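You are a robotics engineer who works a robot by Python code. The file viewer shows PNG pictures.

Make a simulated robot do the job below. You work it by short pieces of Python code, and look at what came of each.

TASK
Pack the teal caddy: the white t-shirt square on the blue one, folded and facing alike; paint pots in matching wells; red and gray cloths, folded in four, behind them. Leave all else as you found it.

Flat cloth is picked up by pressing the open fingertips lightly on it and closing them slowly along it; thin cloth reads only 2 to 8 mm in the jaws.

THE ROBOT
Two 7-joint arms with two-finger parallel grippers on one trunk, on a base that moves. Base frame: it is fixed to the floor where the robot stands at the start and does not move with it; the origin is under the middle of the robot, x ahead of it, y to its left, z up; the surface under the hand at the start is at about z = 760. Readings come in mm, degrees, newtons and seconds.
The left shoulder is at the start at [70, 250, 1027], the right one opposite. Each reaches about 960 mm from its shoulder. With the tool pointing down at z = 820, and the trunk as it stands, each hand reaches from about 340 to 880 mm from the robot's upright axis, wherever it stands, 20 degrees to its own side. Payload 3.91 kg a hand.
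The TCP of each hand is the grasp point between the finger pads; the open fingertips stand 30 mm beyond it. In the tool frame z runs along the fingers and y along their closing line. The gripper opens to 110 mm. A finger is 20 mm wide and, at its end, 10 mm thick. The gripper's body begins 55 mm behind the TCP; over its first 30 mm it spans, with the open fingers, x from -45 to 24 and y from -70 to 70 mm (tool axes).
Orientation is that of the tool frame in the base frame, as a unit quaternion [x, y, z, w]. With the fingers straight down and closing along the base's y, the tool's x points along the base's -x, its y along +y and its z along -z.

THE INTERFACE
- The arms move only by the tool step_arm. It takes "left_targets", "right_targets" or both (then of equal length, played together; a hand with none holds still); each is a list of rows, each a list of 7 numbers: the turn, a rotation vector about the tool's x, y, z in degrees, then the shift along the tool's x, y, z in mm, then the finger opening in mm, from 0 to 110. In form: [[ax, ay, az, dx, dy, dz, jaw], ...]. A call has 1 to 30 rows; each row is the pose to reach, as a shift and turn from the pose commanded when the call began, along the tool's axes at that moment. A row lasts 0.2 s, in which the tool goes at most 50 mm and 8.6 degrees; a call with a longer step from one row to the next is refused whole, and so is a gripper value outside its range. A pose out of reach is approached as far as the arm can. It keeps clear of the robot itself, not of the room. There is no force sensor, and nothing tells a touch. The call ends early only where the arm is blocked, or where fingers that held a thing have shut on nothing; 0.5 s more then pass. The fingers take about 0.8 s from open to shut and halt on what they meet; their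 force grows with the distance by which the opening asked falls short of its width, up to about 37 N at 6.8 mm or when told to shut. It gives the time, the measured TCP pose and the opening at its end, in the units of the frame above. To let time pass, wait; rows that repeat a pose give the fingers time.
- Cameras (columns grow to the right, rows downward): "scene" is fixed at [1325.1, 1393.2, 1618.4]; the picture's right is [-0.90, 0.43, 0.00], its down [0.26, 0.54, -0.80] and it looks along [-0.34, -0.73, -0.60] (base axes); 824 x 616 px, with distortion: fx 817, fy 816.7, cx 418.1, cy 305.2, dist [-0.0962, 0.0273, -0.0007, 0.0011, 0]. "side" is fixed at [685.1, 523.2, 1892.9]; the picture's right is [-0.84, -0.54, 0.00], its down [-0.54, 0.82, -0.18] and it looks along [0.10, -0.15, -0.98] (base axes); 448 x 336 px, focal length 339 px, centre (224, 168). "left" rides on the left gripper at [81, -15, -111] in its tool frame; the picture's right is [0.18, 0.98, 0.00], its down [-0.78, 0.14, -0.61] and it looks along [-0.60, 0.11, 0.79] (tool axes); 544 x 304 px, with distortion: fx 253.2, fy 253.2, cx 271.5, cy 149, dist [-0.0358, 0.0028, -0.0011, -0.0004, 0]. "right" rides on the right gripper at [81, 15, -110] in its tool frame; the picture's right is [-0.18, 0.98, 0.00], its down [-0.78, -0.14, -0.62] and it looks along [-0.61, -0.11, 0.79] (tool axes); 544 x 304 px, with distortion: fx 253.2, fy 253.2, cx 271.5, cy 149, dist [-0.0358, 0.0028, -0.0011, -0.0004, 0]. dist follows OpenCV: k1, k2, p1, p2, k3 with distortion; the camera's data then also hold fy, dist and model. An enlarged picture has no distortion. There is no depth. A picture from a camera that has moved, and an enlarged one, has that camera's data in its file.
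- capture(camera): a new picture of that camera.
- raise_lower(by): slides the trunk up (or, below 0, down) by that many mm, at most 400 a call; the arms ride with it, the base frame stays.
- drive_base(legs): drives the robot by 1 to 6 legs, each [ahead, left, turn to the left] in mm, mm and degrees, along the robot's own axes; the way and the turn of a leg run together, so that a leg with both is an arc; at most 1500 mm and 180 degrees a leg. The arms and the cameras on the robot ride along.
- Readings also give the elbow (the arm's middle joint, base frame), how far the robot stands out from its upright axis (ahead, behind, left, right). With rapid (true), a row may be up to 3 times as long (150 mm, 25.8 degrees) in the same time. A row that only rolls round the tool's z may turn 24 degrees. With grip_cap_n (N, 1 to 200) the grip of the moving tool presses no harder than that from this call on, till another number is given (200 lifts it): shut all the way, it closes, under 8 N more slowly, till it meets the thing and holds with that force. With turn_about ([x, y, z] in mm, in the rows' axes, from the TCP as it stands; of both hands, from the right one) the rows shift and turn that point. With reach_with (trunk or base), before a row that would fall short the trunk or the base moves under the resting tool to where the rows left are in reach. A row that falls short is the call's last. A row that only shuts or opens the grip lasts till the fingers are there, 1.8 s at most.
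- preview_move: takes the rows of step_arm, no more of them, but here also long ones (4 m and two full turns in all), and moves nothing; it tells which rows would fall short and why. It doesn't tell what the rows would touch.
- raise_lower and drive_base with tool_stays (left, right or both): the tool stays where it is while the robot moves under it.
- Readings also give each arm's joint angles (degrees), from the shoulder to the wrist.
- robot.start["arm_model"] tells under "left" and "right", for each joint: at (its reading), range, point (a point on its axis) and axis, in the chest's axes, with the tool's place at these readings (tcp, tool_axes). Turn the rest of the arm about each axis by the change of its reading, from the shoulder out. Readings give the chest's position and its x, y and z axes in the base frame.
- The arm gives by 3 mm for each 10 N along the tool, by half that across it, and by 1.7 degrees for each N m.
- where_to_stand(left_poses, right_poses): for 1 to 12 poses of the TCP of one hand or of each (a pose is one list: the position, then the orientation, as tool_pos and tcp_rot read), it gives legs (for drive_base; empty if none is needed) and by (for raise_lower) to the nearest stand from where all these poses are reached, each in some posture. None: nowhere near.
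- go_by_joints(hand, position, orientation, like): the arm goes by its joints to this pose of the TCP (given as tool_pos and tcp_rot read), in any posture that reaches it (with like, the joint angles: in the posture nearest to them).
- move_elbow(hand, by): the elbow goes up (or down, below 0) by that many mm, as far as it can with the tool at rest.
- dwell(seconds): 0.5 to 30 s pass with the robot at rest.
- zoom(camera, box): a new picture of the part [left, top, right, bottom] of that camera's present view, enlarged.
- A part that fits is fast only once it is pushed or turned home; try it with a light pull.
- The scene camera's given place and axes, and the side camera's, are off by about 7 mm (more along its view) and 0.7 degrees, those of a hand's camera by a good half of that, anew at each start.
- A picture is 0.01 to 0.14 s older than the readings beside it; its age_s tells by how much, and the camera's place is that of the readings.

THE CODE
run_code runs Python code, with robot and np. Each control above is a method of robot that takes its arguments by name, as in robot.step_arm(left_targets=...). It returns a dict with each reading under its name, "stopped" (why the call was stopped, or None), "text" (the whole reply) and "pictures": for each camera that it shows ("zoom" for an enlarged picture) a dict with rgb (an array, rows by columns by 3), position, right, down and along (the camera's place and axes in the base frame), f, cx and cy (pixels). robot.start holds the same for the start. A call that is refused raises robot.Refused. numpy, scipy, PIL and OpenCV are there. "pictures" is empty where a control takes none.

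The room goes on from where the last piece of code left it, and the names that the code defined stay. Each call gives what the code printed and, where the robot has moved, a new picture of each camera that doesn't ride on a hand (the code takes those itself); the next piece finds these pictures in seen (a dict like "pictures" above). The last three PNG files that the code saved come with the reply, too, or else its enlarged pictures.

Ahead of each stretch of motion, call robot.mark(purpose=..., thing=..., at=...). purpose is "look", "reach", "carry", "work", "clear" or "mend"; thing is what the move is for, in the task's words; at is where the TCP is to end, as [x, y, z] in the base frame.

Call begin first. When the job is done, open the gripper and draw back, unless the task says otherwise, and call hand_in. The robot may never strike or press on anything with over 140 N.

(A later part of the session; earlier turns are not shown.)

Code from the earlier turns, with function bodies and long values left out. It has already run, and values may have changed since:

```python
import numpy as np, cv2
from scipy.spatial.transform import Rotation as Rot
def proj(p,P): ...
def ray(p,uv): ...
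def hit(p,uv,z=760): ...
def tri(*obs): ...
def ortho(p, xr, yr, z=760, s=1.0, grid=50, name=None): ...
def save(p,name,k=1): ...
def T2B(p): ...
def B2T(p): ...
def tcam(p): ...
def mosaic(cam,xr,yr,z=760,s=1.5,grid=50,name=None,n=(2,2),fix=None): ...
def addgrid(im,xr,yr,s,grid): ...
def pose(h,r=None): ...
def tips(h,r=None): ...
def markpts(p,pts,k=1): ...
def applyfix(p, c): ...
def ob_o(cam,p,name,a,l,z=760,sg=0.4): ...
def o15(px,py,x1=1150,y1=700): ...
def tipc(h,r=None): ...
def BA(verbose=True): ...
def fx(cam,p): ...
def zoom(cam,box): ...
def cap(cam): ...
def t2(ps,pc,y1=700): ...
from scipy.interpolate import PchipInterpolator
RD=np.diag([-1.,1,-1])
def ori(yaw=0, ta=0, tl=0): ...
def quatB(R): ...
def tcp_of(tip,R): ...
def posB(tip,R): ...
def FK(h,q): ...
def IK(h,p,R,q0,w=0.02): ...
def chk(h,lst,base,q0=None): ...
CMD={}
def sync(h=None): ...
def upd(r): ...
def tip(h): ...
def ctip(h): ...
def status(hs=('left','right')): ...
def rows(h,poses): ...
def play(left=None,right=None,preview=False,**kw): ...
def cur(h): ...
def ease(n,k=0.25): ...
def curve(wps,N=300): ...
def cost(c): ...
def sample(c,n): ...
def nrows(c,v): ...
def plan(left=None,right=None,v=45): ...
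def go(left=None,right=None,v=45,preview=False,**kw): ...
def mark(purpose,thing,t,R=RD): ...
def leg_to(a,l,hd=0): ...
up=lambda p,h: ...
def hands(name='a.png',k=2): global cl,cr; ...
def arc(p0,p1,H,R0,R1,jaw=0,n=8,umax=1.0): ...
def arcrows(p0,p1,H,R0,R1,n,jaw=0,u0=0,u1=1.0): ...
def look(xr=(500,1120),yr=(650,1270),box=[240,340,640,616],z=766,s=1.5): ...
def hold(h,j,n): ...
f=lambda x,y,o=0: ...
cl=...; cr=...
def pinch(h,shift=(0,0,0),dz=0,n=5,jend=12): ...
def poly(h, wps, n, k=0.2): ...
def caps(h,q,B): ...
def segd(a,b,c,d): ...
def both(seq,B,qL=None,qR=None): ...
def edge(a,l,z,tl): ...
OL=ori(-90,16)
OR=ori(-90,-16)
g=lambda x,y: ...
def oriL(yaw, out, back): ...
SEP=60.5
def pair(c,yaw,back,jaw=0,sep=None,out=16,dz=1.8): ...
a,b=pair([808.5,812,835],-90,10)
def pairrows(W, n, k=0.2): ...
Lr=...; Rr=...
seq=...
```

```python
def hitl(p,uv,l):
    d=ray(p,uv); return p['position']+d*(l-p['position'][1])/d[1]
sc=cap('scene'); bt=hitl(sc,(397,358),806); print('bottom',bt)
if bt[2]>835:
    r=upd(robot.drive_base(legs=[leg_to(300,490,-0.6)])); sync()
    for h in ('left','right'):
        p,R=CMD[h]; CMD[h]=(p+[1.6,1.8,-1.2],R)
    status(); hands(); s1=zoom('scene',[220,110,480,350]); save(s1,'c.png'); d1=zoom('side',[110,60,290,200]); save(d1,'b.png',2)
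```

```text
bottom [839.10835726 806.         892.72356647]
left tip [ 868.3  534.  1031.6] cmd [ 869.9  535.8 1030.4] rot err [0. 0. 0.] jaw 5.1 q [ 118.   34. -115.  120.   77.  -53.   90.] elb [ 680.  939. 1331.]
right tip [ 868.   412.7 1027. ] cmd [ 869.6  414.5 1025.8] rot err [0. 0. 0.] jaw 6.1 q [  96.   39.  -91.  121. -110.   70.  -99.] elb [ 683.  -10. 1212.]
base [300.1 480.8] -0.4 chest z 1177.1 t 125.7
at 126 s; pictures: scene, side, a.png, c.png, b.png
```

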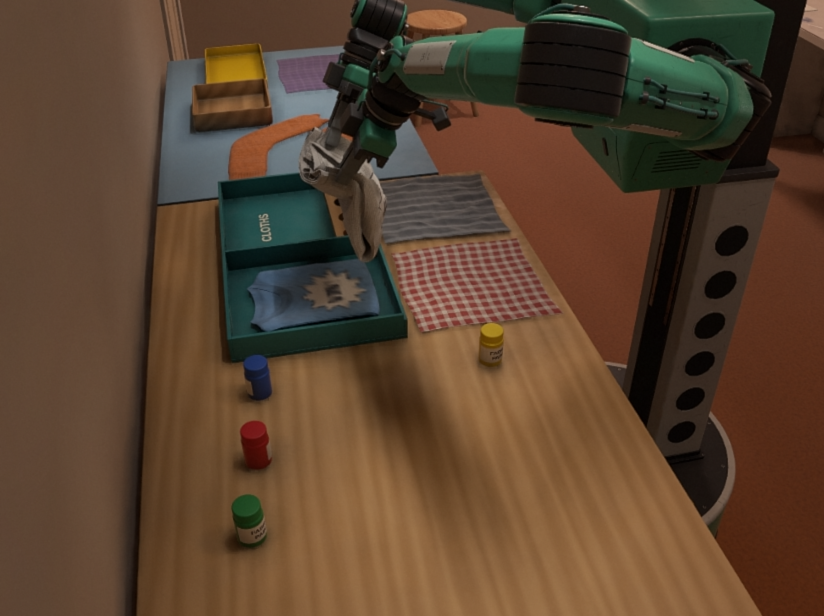

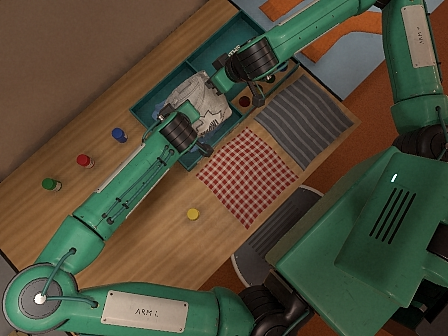

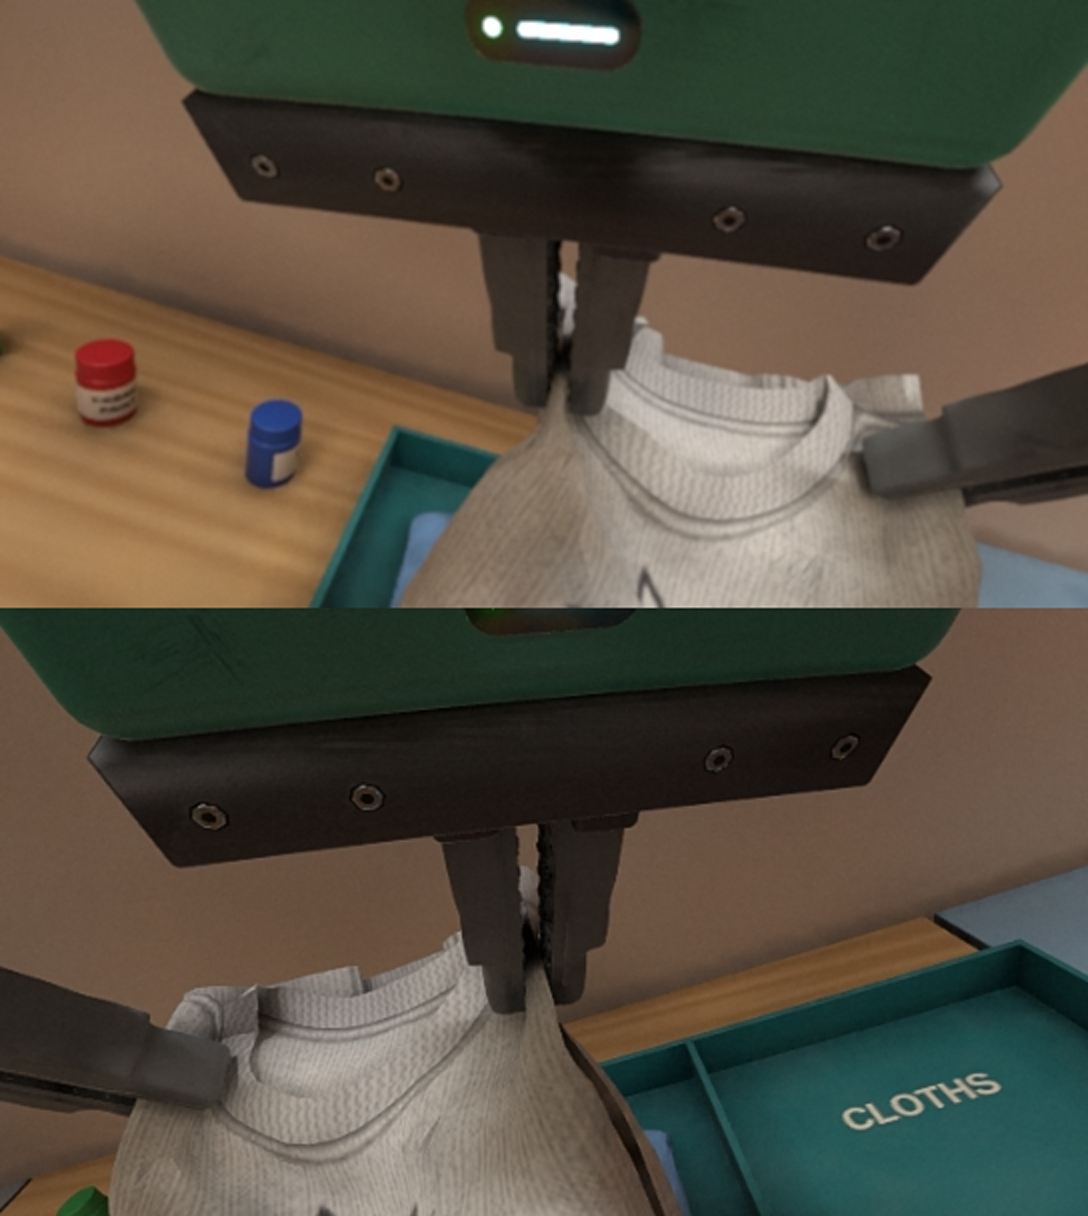

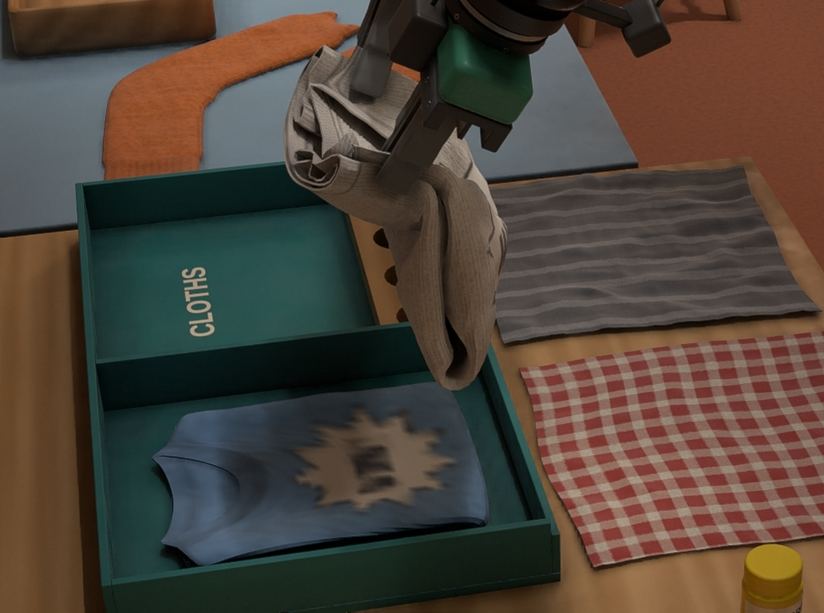

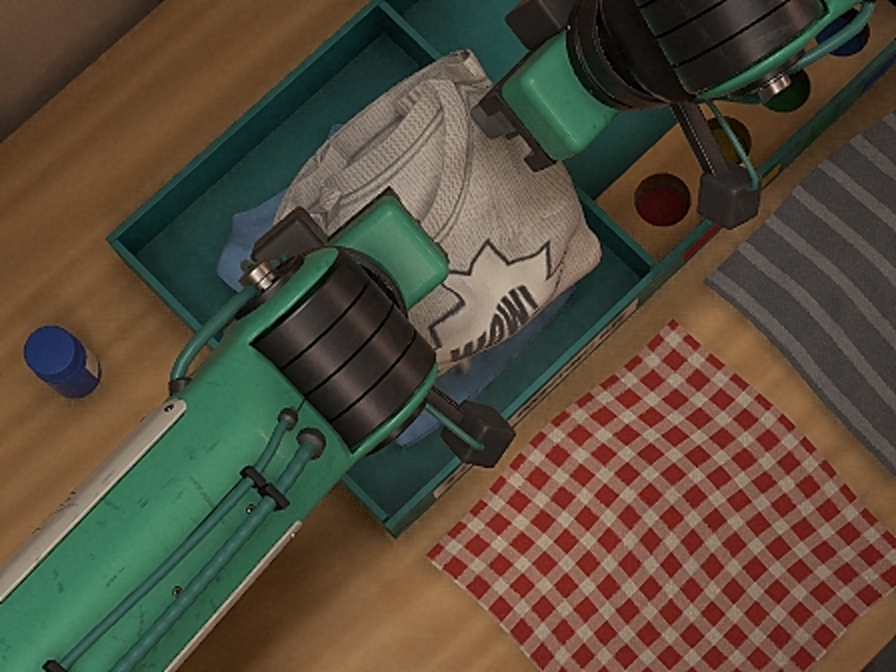

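```python
Lr,Rr=pairrows([[870,475,1028,0,28],[853,477,960,1,28],[853,477,921,1,28],[882,477,900,1,24],[922,477,863,1,16],[952,477,832,1,9],[972,477,808,1,4]],20,k=0.15)
play(left=Lr,right=Rr); status(); hands(); s1=zoom('scene',[220,190,440,355]); save(s1,'c.png')
mosaic('side',(770,1090),(340,630),z=795,s=3,grid=20,name='b.png',n=(1,1));
```

```text
left tip [969.  535.3 810.1] cmd [970.9 537.5 809.8] rot err [-0.2  0.1  0.1] jaw 5.1 q [  92.   23. -116.   81.  102.  -49.   54.] elb [ 749.  867. 1178.]
right tip [971.1 414.8 807.2] cmd [973.1 416.5 806.2] rot err [-0.1 -0.3  0.1] jaw 6.1 q [  78.   26.  -95.   79.  -92.   63. -130.] elb [ 725.   72. 1102.]
base [300.1 480.9] -0.4 chest z 1176.9 t 130.9
at 132 s; pictures: scene, side, a.png, c.png, b.png
```

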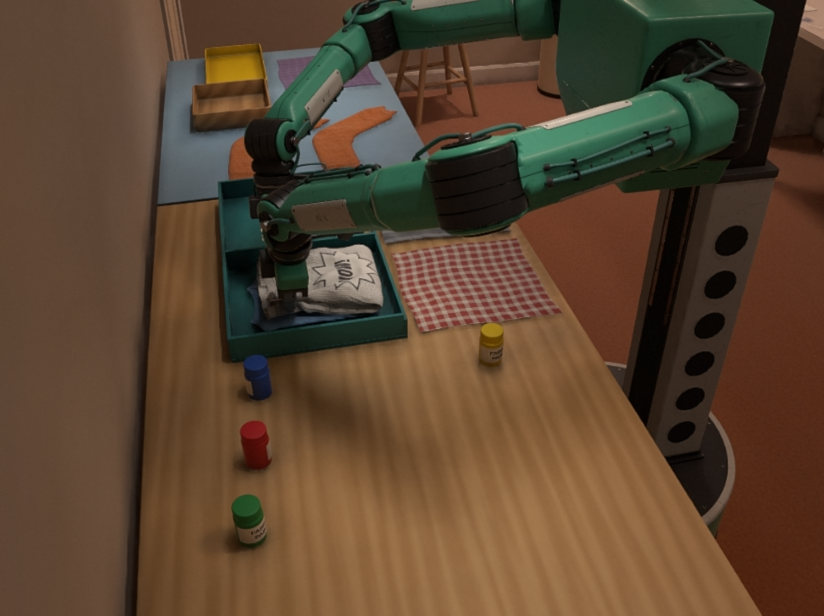

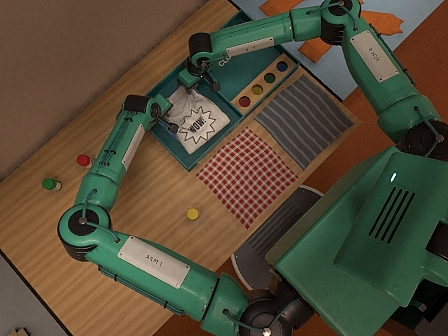

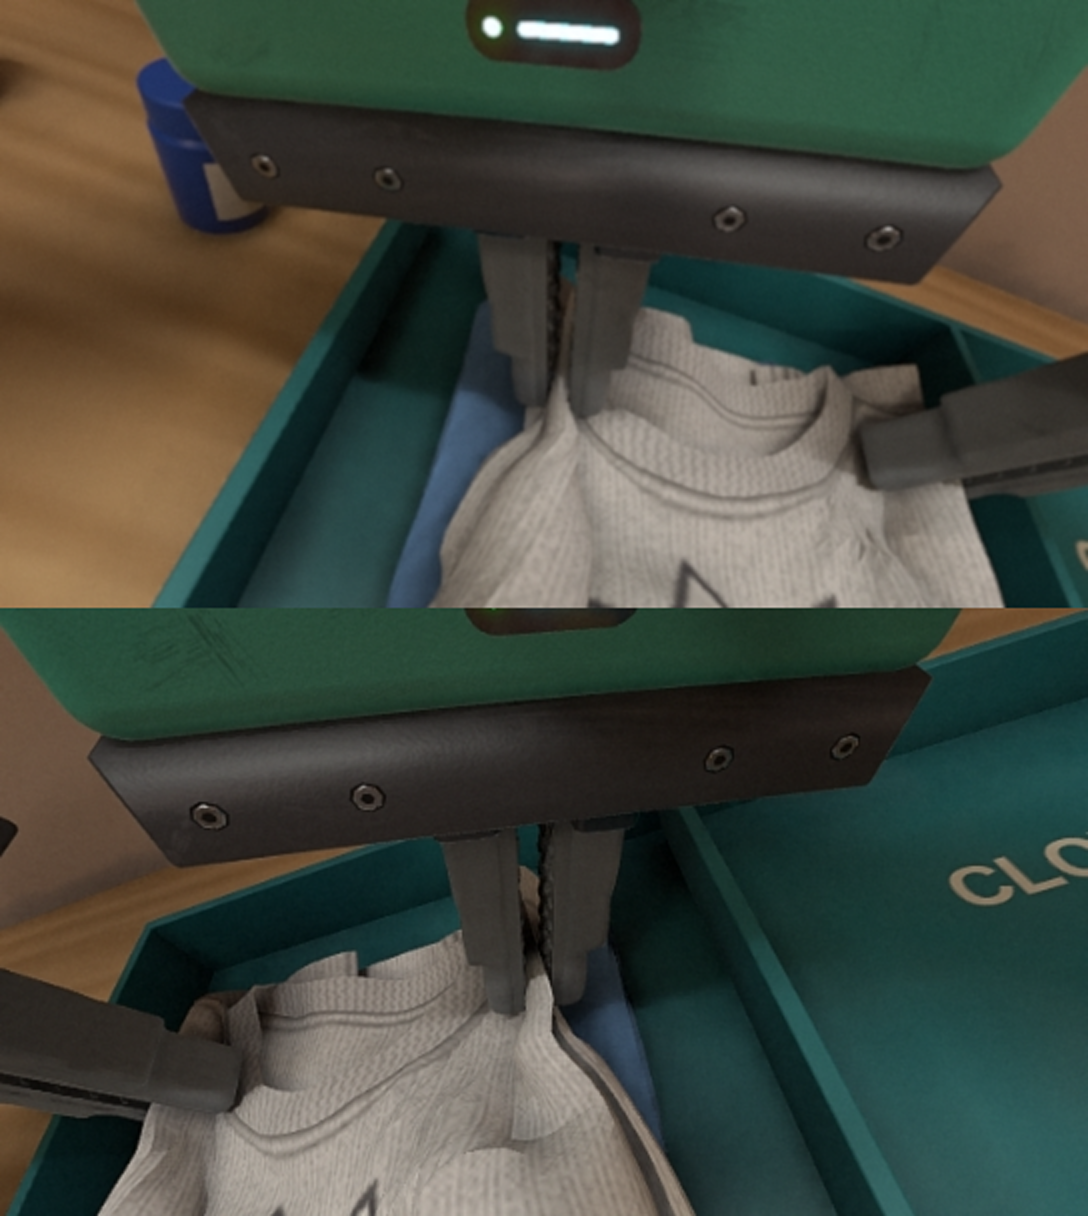

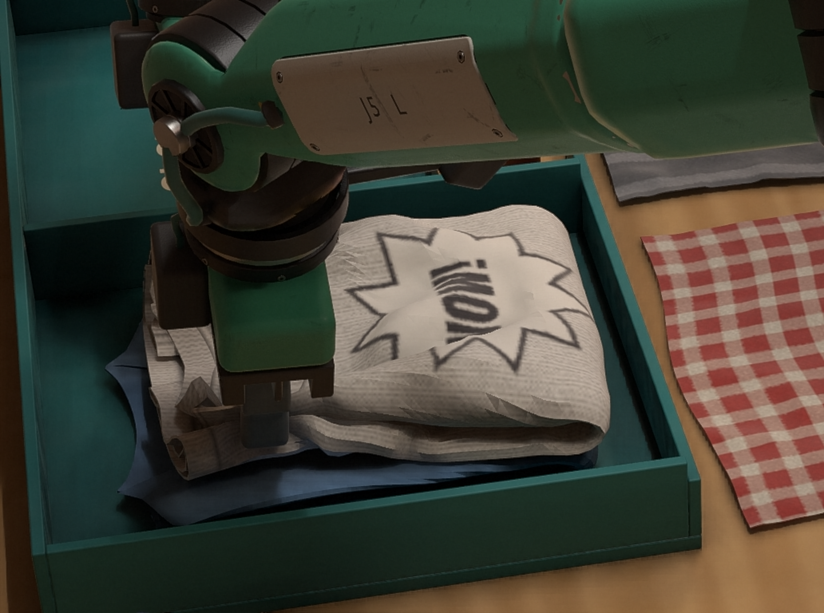

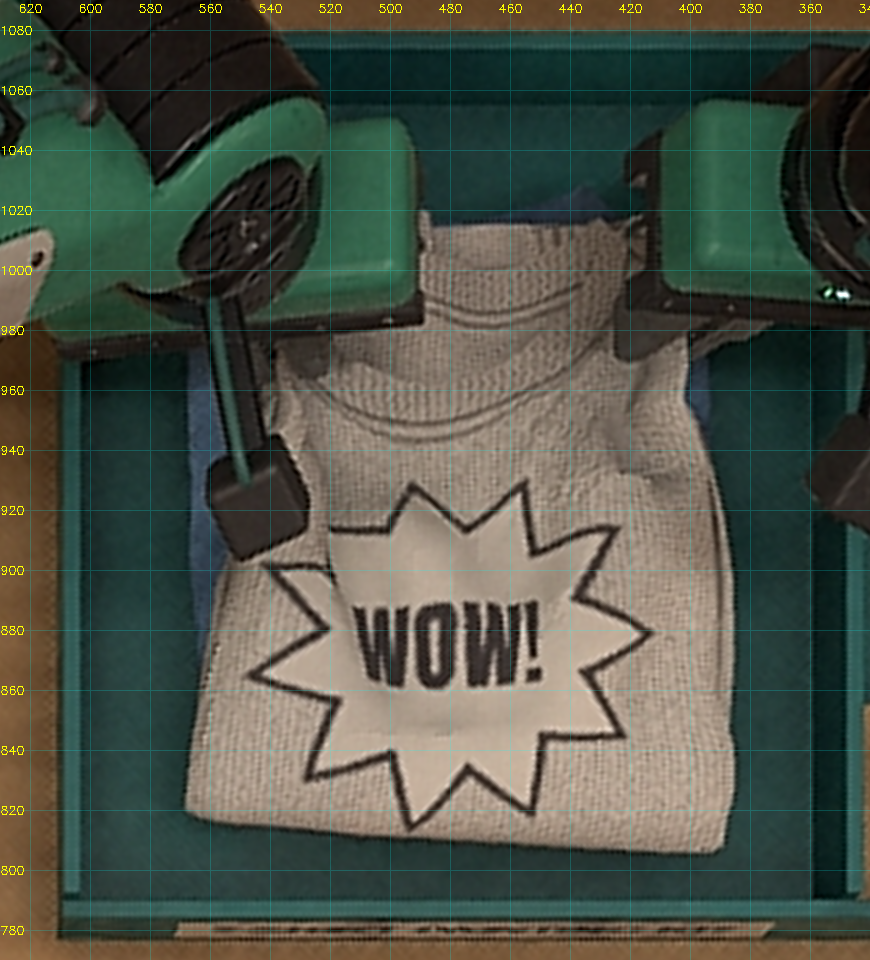

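```python
a,b=pair([983,484,796],4,0)
go(left=[a],right=[b],v=6); status(); hands(); s1=zoom('scene',[220,190,440,355]); save(s1,'c.png')
mosaic('side',(770,1090),(340,630),z=798,s=3,grid=20,name='b.png',n=(1,1));
```

```text
left tip [976.6 542.2 798.8] cmd [978.8 544.4 797.8] rot err [ 0.1  0.1 -0.1] jaw 5.1 q [  89.   22. -115.   76.  106.  -53.   52.] elb [ 751.  862. 1164.]
right tip [985.  421.8 795.5] cmd [987.2 423.6 794.2] rot err [-0.2 -0.4 -0.1] jaw 6.1 q [  77.   22.  -94.   70.  -87.   66. -138.] elb [ 734.  101. 1092.]
base [300.1 480.9] -0.4 chest z 1176.9 t 137.0
at 137 s; pictures: scene, side, a.png, c.png, b.png
```

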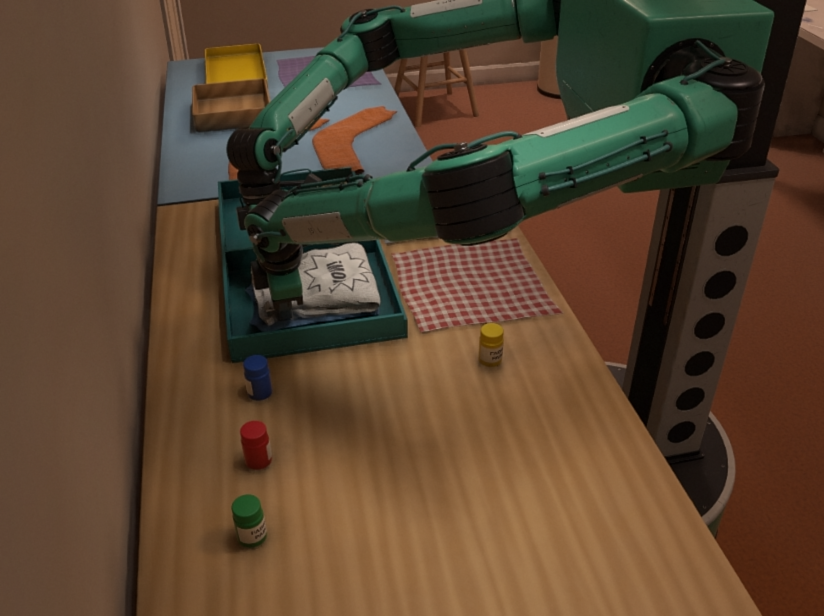

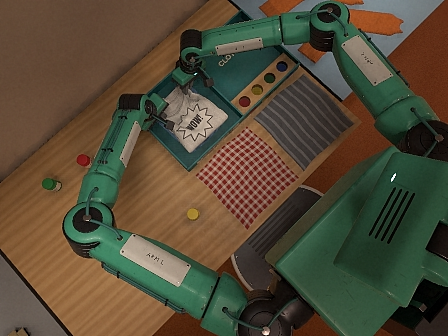

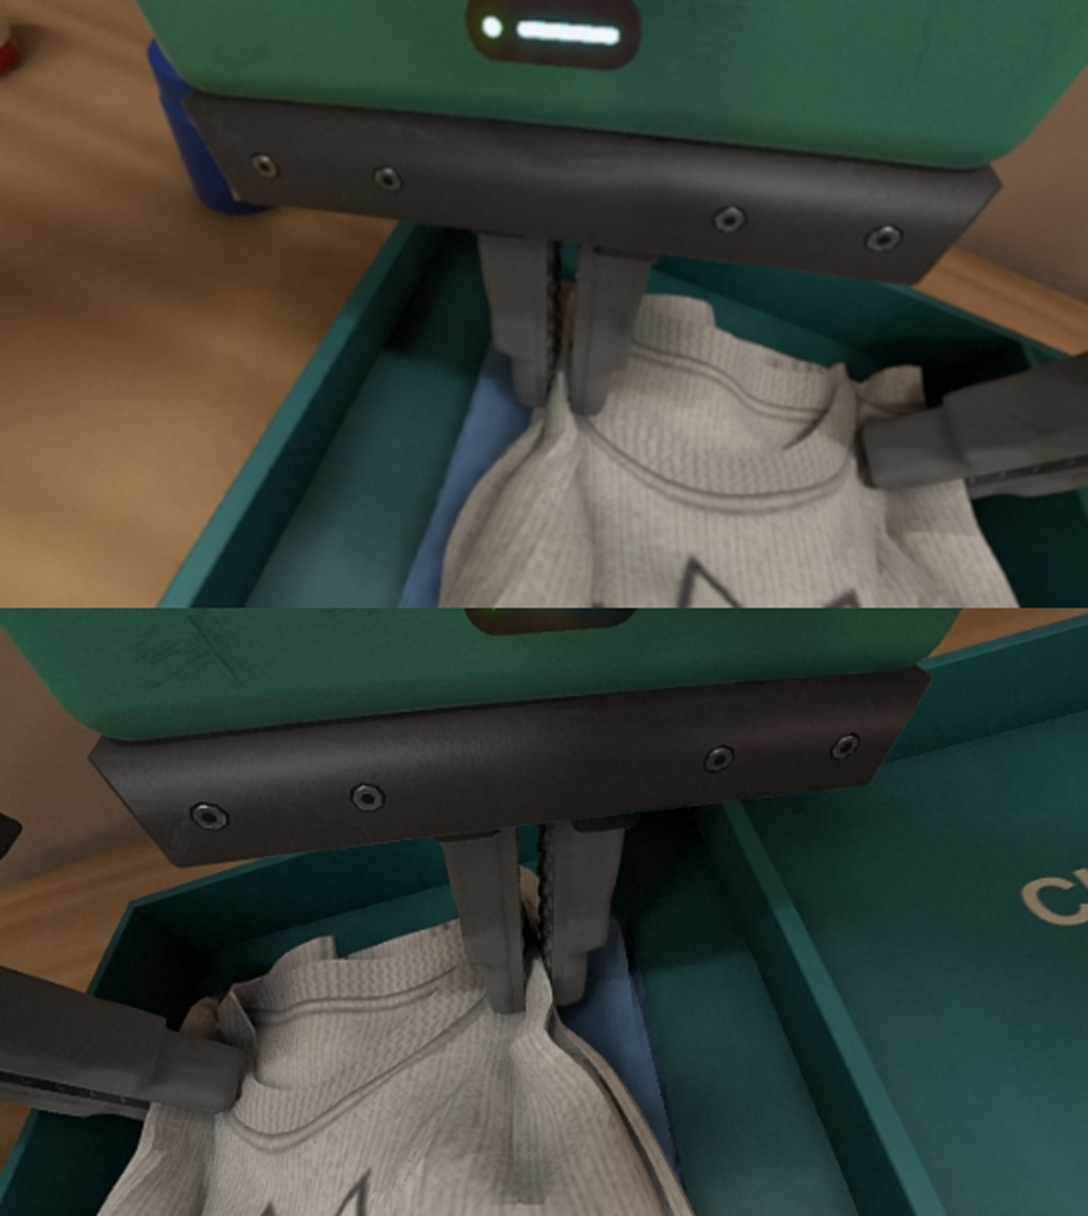

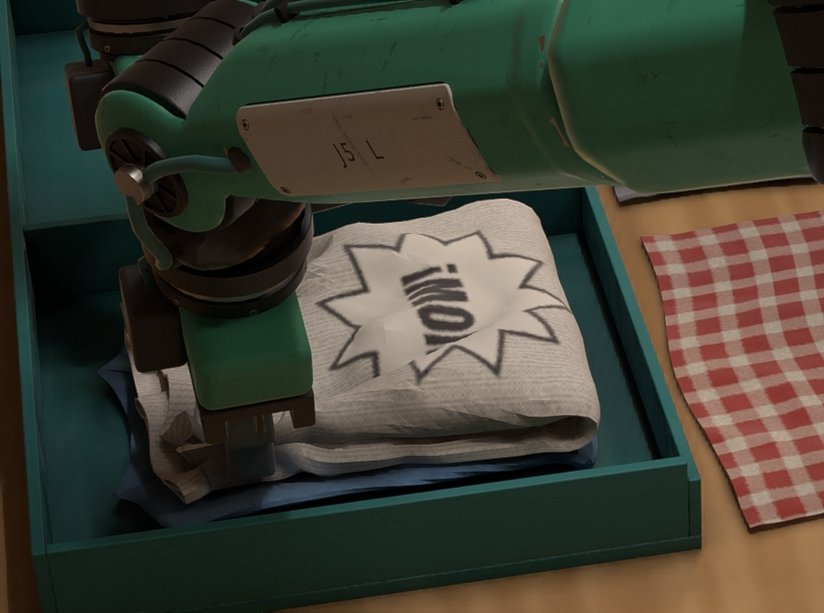

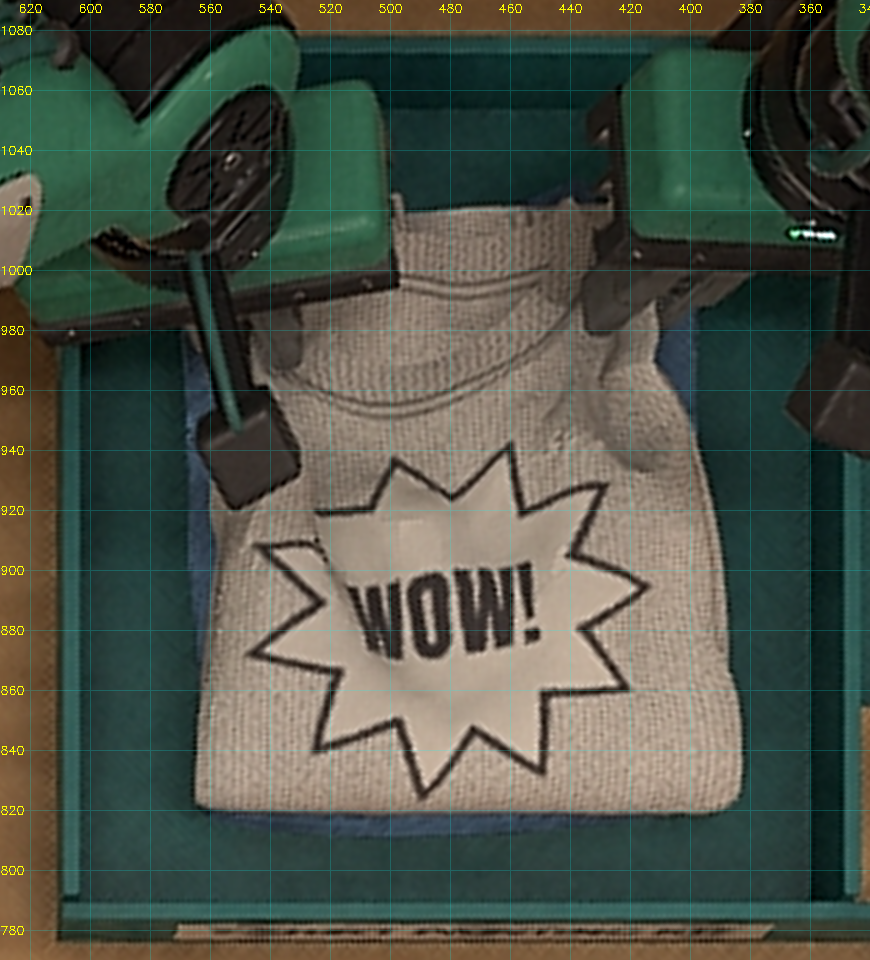

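```python
mark('clear','white t-shirt',[980,560,850])
tl,Rl,_=cur('left'); tr,Rr_,_=cur('right')
play(left=[(tl+[0,4,1],Rl,15),(tl+[0,9,1],Rl,26),(tl+[0,9,1],Rl,26)],right=[(tr+[0,-4,1],Rr_,15),(tr+[0,-9,1],Rr_,26),(tr+[0,-9,1],Rr_,26)])
status(); hands(); s1=zoom('scene',[220,220,400,355]); save(s1,'c.png')
```

```text
left tip [976.5 551.3 799.2] cmd [978.8 553.4 798.8] rot err [ 0.1  0.1 -0.1] jaw 26.2 q [  90.   23. -116.   76.  107.  -52.   51.] elb [ 749.  868. 1168.]
right tip [985.2 412.9 795.7] cmd [987.2 414.6 795.2] rot err [-0.   0.1 -0.1] jaw 26.2 q [  77.   22.  -94.   70.  -86.   67. -139.] elb [ 732.   95. 1092.]
base [300.1 480.9] -0.4 chest z 1177.3 t 138.0
at 138 s; pictures: scene, side, a.png, c.png
```

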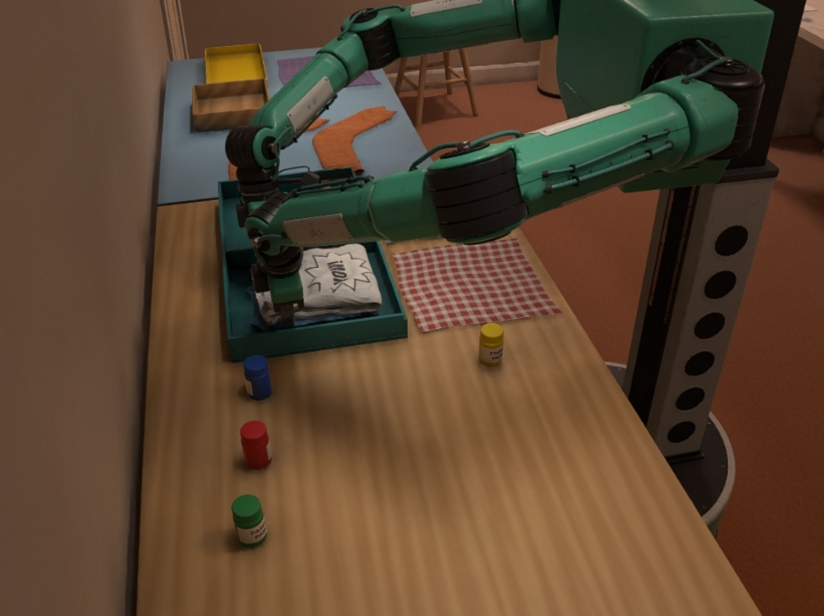

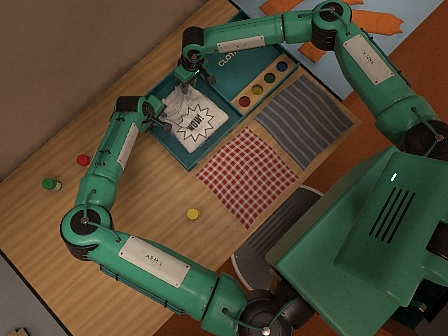

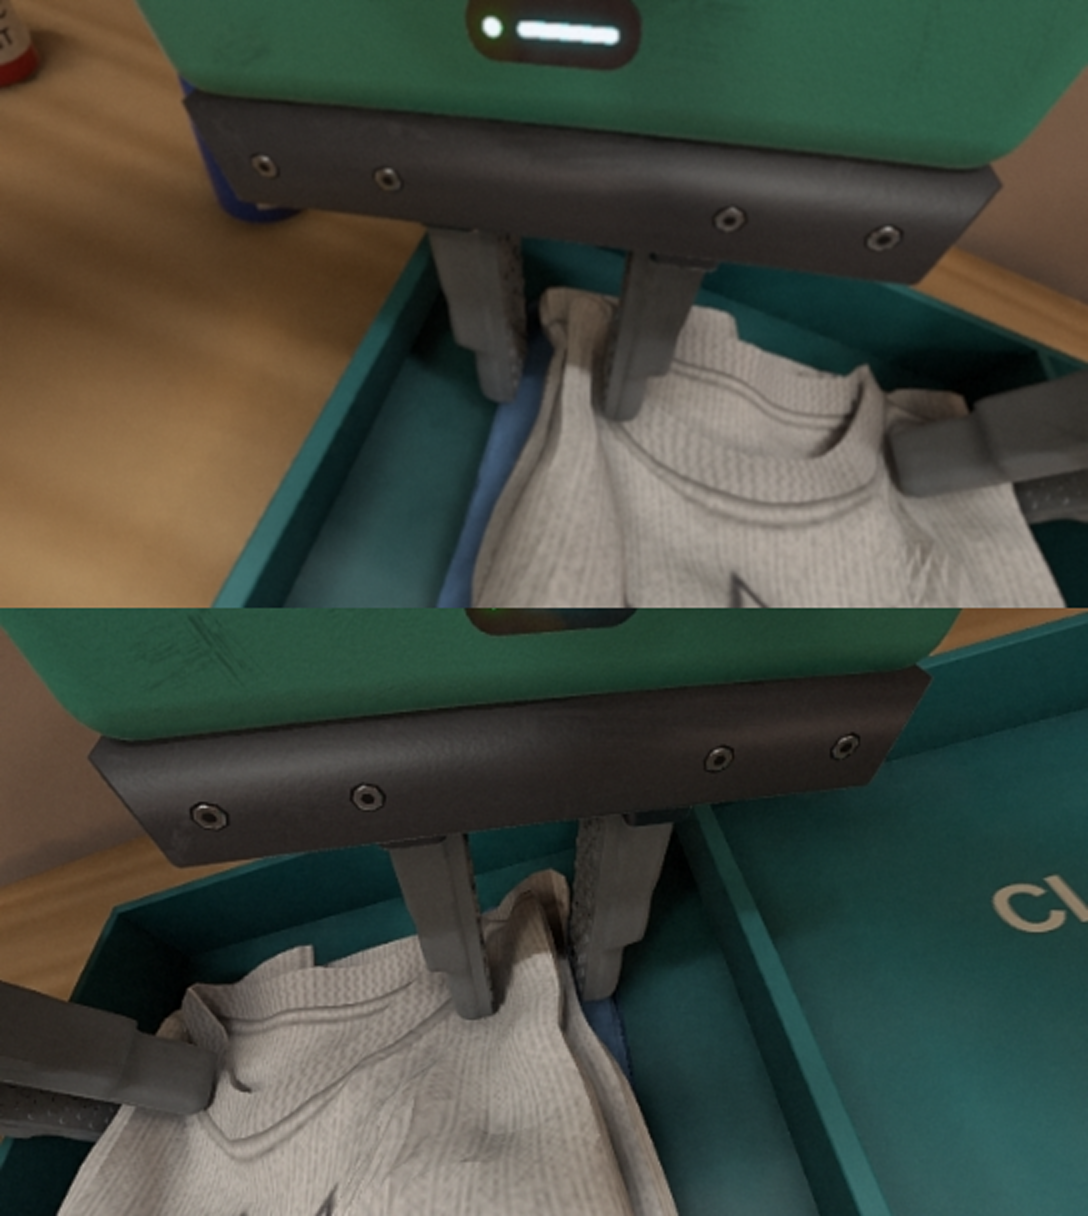

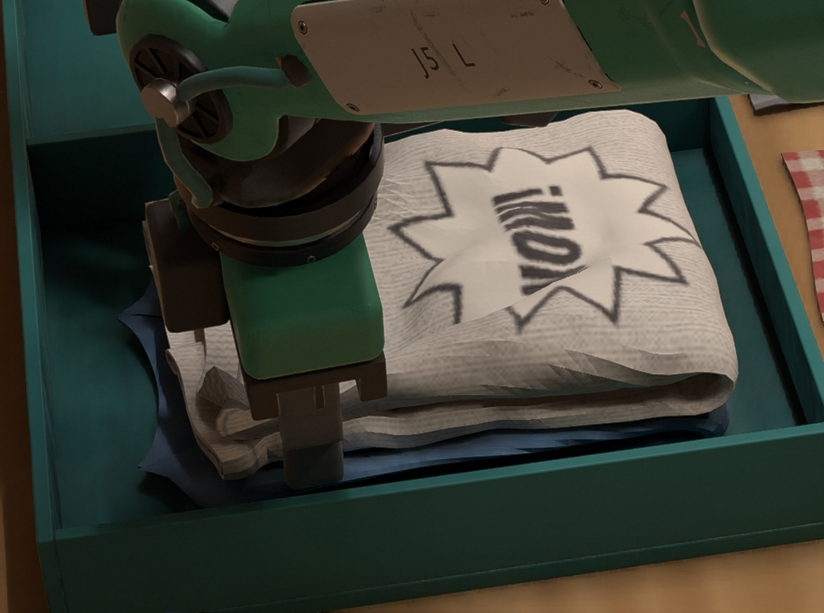

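```python
Lr=poly('left',[([979,563,800],oriL(3,11,0),23),([979,574,800],oriL(2,6,0),20),([979,577,815],oriL(1,4,0),20),([975,590,870],oriL(0,0,0),35)],11)
Rr=poly('right',[([987,403,796.5],oriL(3,-11,0),23),([987,391,797],oriL(2,-6,0),20),([987,388,813],oriL(1,-4,0),20),([975,375,870],oriL(0,0,0),35)],11)
play(left=Lr,right=Rr)
status(); hands(); s1=zoom('scene',[220,220,400,355]); save(s1,'c.png')
mosaic('side',(770,1090),(340,630),z=798,s=3,grid=20,name='b.png',n=(1,1));
```

```text
left tip [973.1 587.8 870.6] cmd [975. 590. 870.] rot err [ 0.1 -0.1  0. ] jaw 35.5 q [ 100.   20. -120.   79.  105.  -67.   54.] elb [ 750.  852. 1236.]
right tip [973.4 372.5 871.4] cmd [975. 375. 870.] rot err [0.2 0.3 0.2] jaw 35.5 q [  88.   23. -100.   78.  -89.   79. -126.] elb [ 739.   88. 1162.]
base [300.1 480.9] -0.4 chest z 1176.7 t 141.0
at 141 s; pictures: scene, side, a.png, c.png, b.png
```

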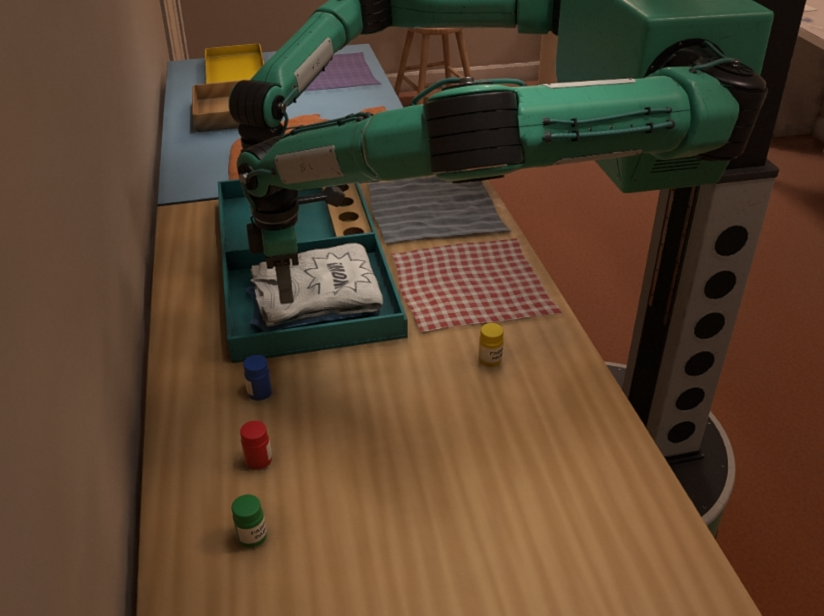

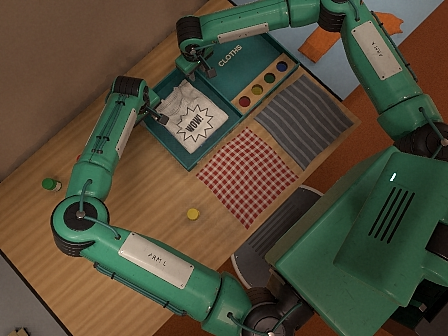

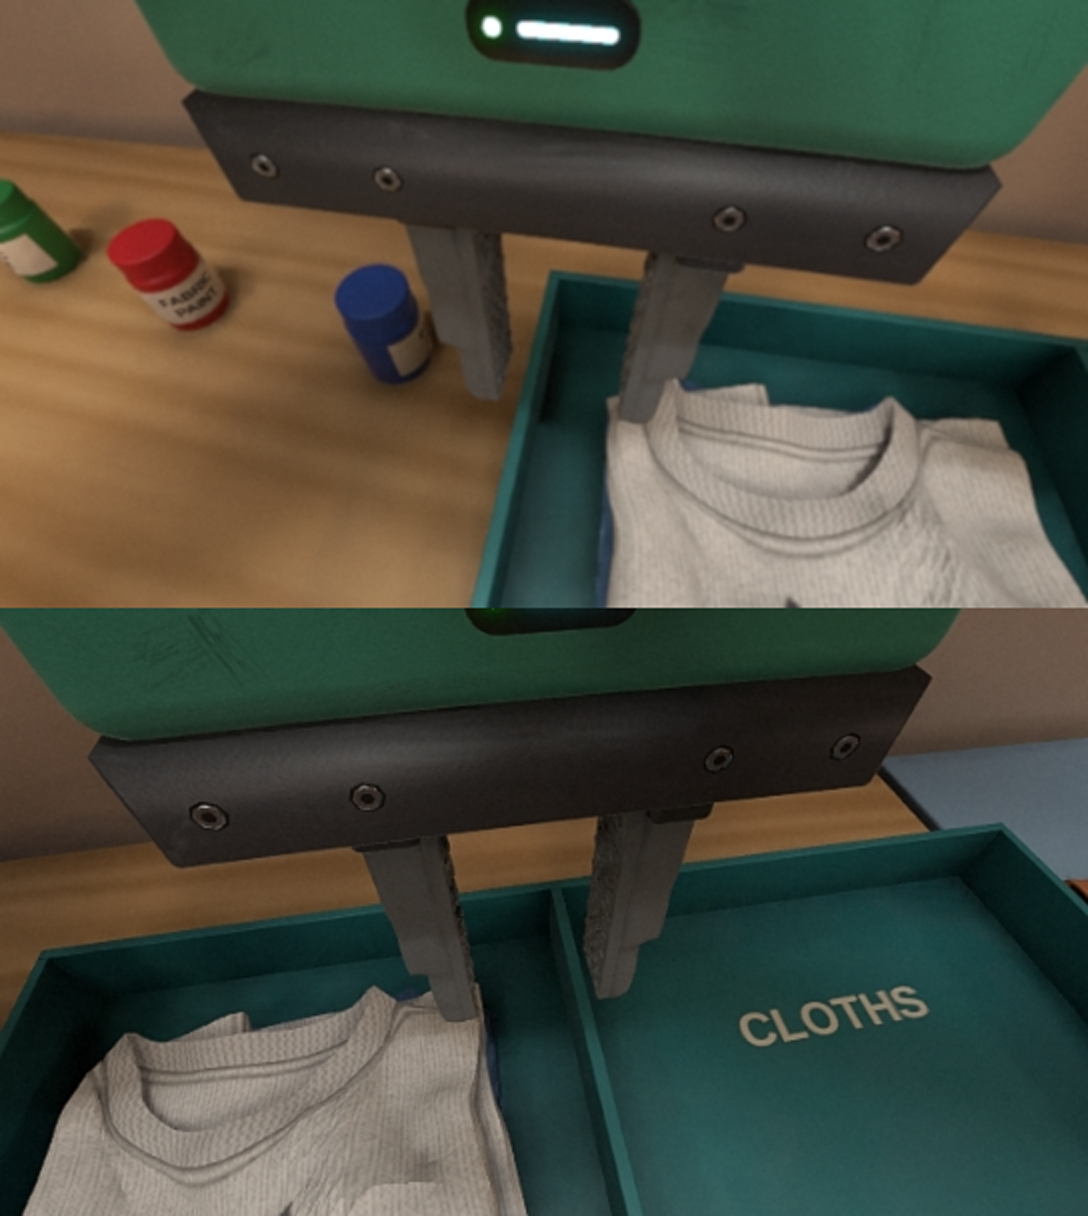

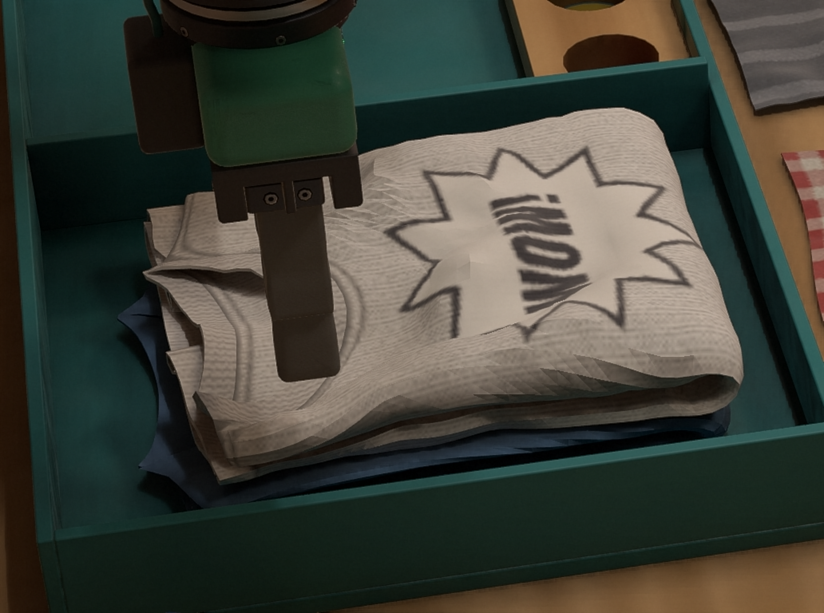

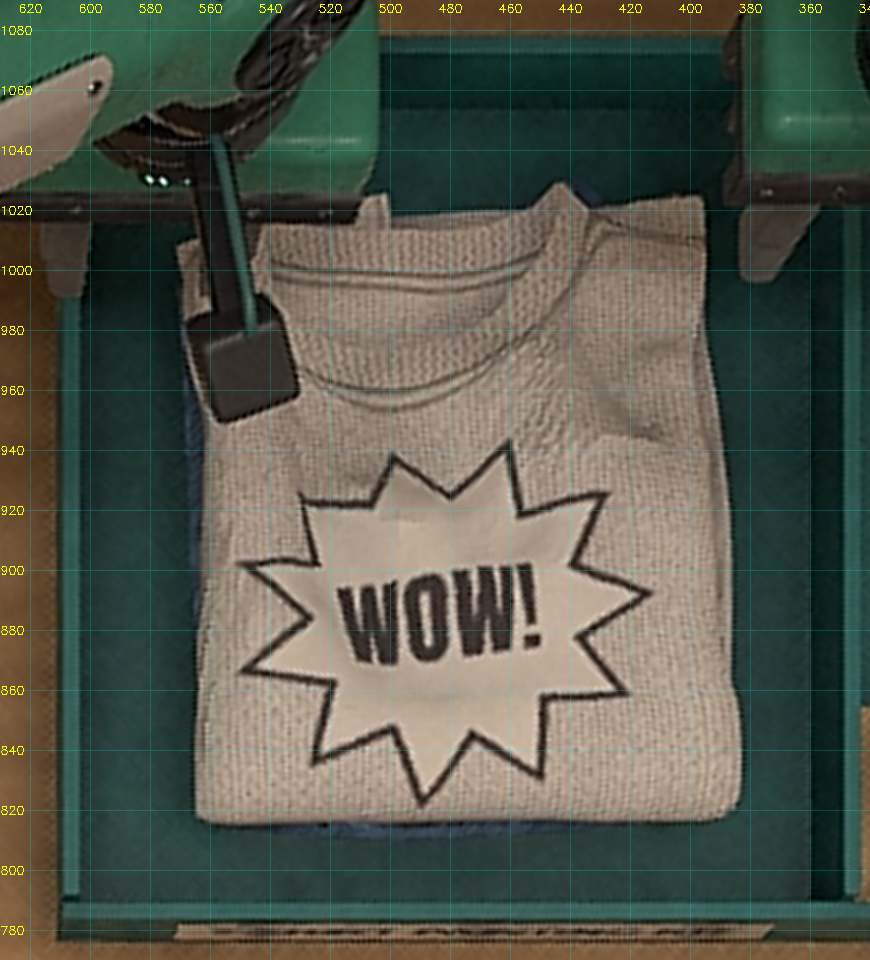

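```python
sd=cap('side')
for o,s in [((423,802),(697,243)),((541,776),(664,187)),((627,693),(586,150)),((651,593),(501,150)),((607,493),(425,172)),((509,441),(387,233)),((394,457),(402,310)),((301,495),(455,337)),((243,564),(527,338)),((242,670),(622,325)),((314,763),(690,285)),((533,640),(548,198)),((560,183),(143,273)),((450,496),(437,262))]:
    print(tri((sd,proj(sd,[1090-o[1]/3,630-o[0]/3,798])),(s1,s)))
```

```text
(array([817.8, 492.2, 819.1]), [array([-0. , -0.1]), array([0.5, 0.2])])
(array([824.7, 454.4, 821.7]), [array([0.1, 0.2]), array([-1.9, -0.6])])
(array([850.7, 427.2, 825.4]), [array([0.1, 0.2]), array([-1.9, -0.6])])
(array([883.2, 419.4, 825.3]), [array([0.1, 0.2]), array([-2. , -0.7])])
(array([914.4, 434.5, 829.3]), [array([0.1, 0.2]), array([-1.8, -0.7])])
(array([933.1, 465.3, 824.2]), [array([0.1, 0.2]), array([-1.8, -0.7])])
(array([932.2, 500.9, 812.7]), [array([0. , 0.1]), array([-0.9, -0.3])])
(array([916.5, 532.6, 820.3]), [array([0.1, 0.3]), array([-2.7, -0.9])])
(array([891.7, 552.2, 829.3]), [array([0.1, 0.1]), array([-1.3, -0.4])])
(array([857. , 552.7, 829.8]), [array([0.1, 0.2]), array([-1.8, -0.5])])
(array([827.7, 529. , 826.7]), [array([0.1, 0.2]), array([-1.7, -0.5])])
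(array([869.2, 457.2, 824.7]), [array([-0. , -0.1]), array([0.8, 0.3])])
(array([1025.2,  445. ,  806.3]), [array([0. , 0.1]), array([-0.6, -0.2])])
(array([916.5, 483.9, 820.6]), [array([0.1, 0.2]), array([-1.4, -0.5])])
at 141 s; pictures: none, as the robot has not moved
```

```python
POT=dict(y=np.array([666.8,694.8,824.8]),b=np.array([1031.4,689.9,824.8]),g=np.array([1061.6,959.3,824.8]),r=np.array([1043.7,829.9,824.8]))
WELL=dict(r=np.array([821.7,304.7,790.]),y=np.array([821.8,243.1,790.]),g=np.array([822,181.6,790.]),b=np.array([822.2,120.1,790.]))
OFF=np.array([1.7,1.8,-1.0])
P=plan(left=[([1015,740,875],ori(),52),(up(POT['r'],22)+OFF,ori(),62)],right=[([800,530,890],ori(),48),([680,680,870],ori(),60),(up(POT['y'],22)+OFF,ori(),62)],v=47)
r=play(**P,preview=True)
both([((a[0],a[1]),(b[0],b[1])) for a,b in list(zip(P['left'],P['right']))[1::3]],np.array([300,481,1177,-0.4]));
if 'every row' in r['text']:
    mark('reach','red and yellow paint pots',up(POT['r'],-28))
    play(**P); status(); hands()
    a=ortho(cl,(1000,1090),(780,880),z=824.8,s=5,grid=10);b=ortho(cr,(622,712),(645,745),z=824.8,s=5,grid=10)
    save(np.hstack([a,b]),'b.png')
```

```text
every row is in reach
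[981. 614. 872.] [  95.   24. -112.   77.   99.  -72.   50.] 0.0 [  89.   22. -100.   82.  -90.   79. -120.] 0.0 clear 67 (3, 3)
[1000.  689.  875.] [  92.   31. -107.   74.   96.  -75.   42.] 0.0 [  90.   16. -101.   96.  -91.   80. -100.] 0.0 clear 110 (5, 3)
[1022.  764.  872.] [  90.   35. -104.   68.   95.  -77.   33.] 0.0 [  90.    2. -100.   99.  -92.   80.  -83.] 0.0 clear 167 (5, 3)
[1043.  825.  849.] [  86.   36. -101.   59.   94.  -77.   23.] 0.0 [ 83. -12. -99.  92. -97.  83. -75.] 0.0 clear 116 (0, 1)
left tip [1044.4  829.4  846.6] cmd [1045.4  831.7  845.8] rot err [-0.2 -0.3 -0.1] jaw 62.6 q [  96.   35. -121.   62.  108.  -68.   22.] elb [ 711.  944. 1200.]
right tip [666.7 694.1 847.2] cmd [668.5 696.6 845.8] rot err [-0.2 -0.1  0.1] jaw 61.5 q [  85.  -13. -102.   93.  -96.   80.  -73.] elb [ 750.  340. 1139.]
base [300.1 480.9] -0.4 chest z 1176.6 t 144.7
at 145 s; pictures: scene, side, a.png, b.png
```

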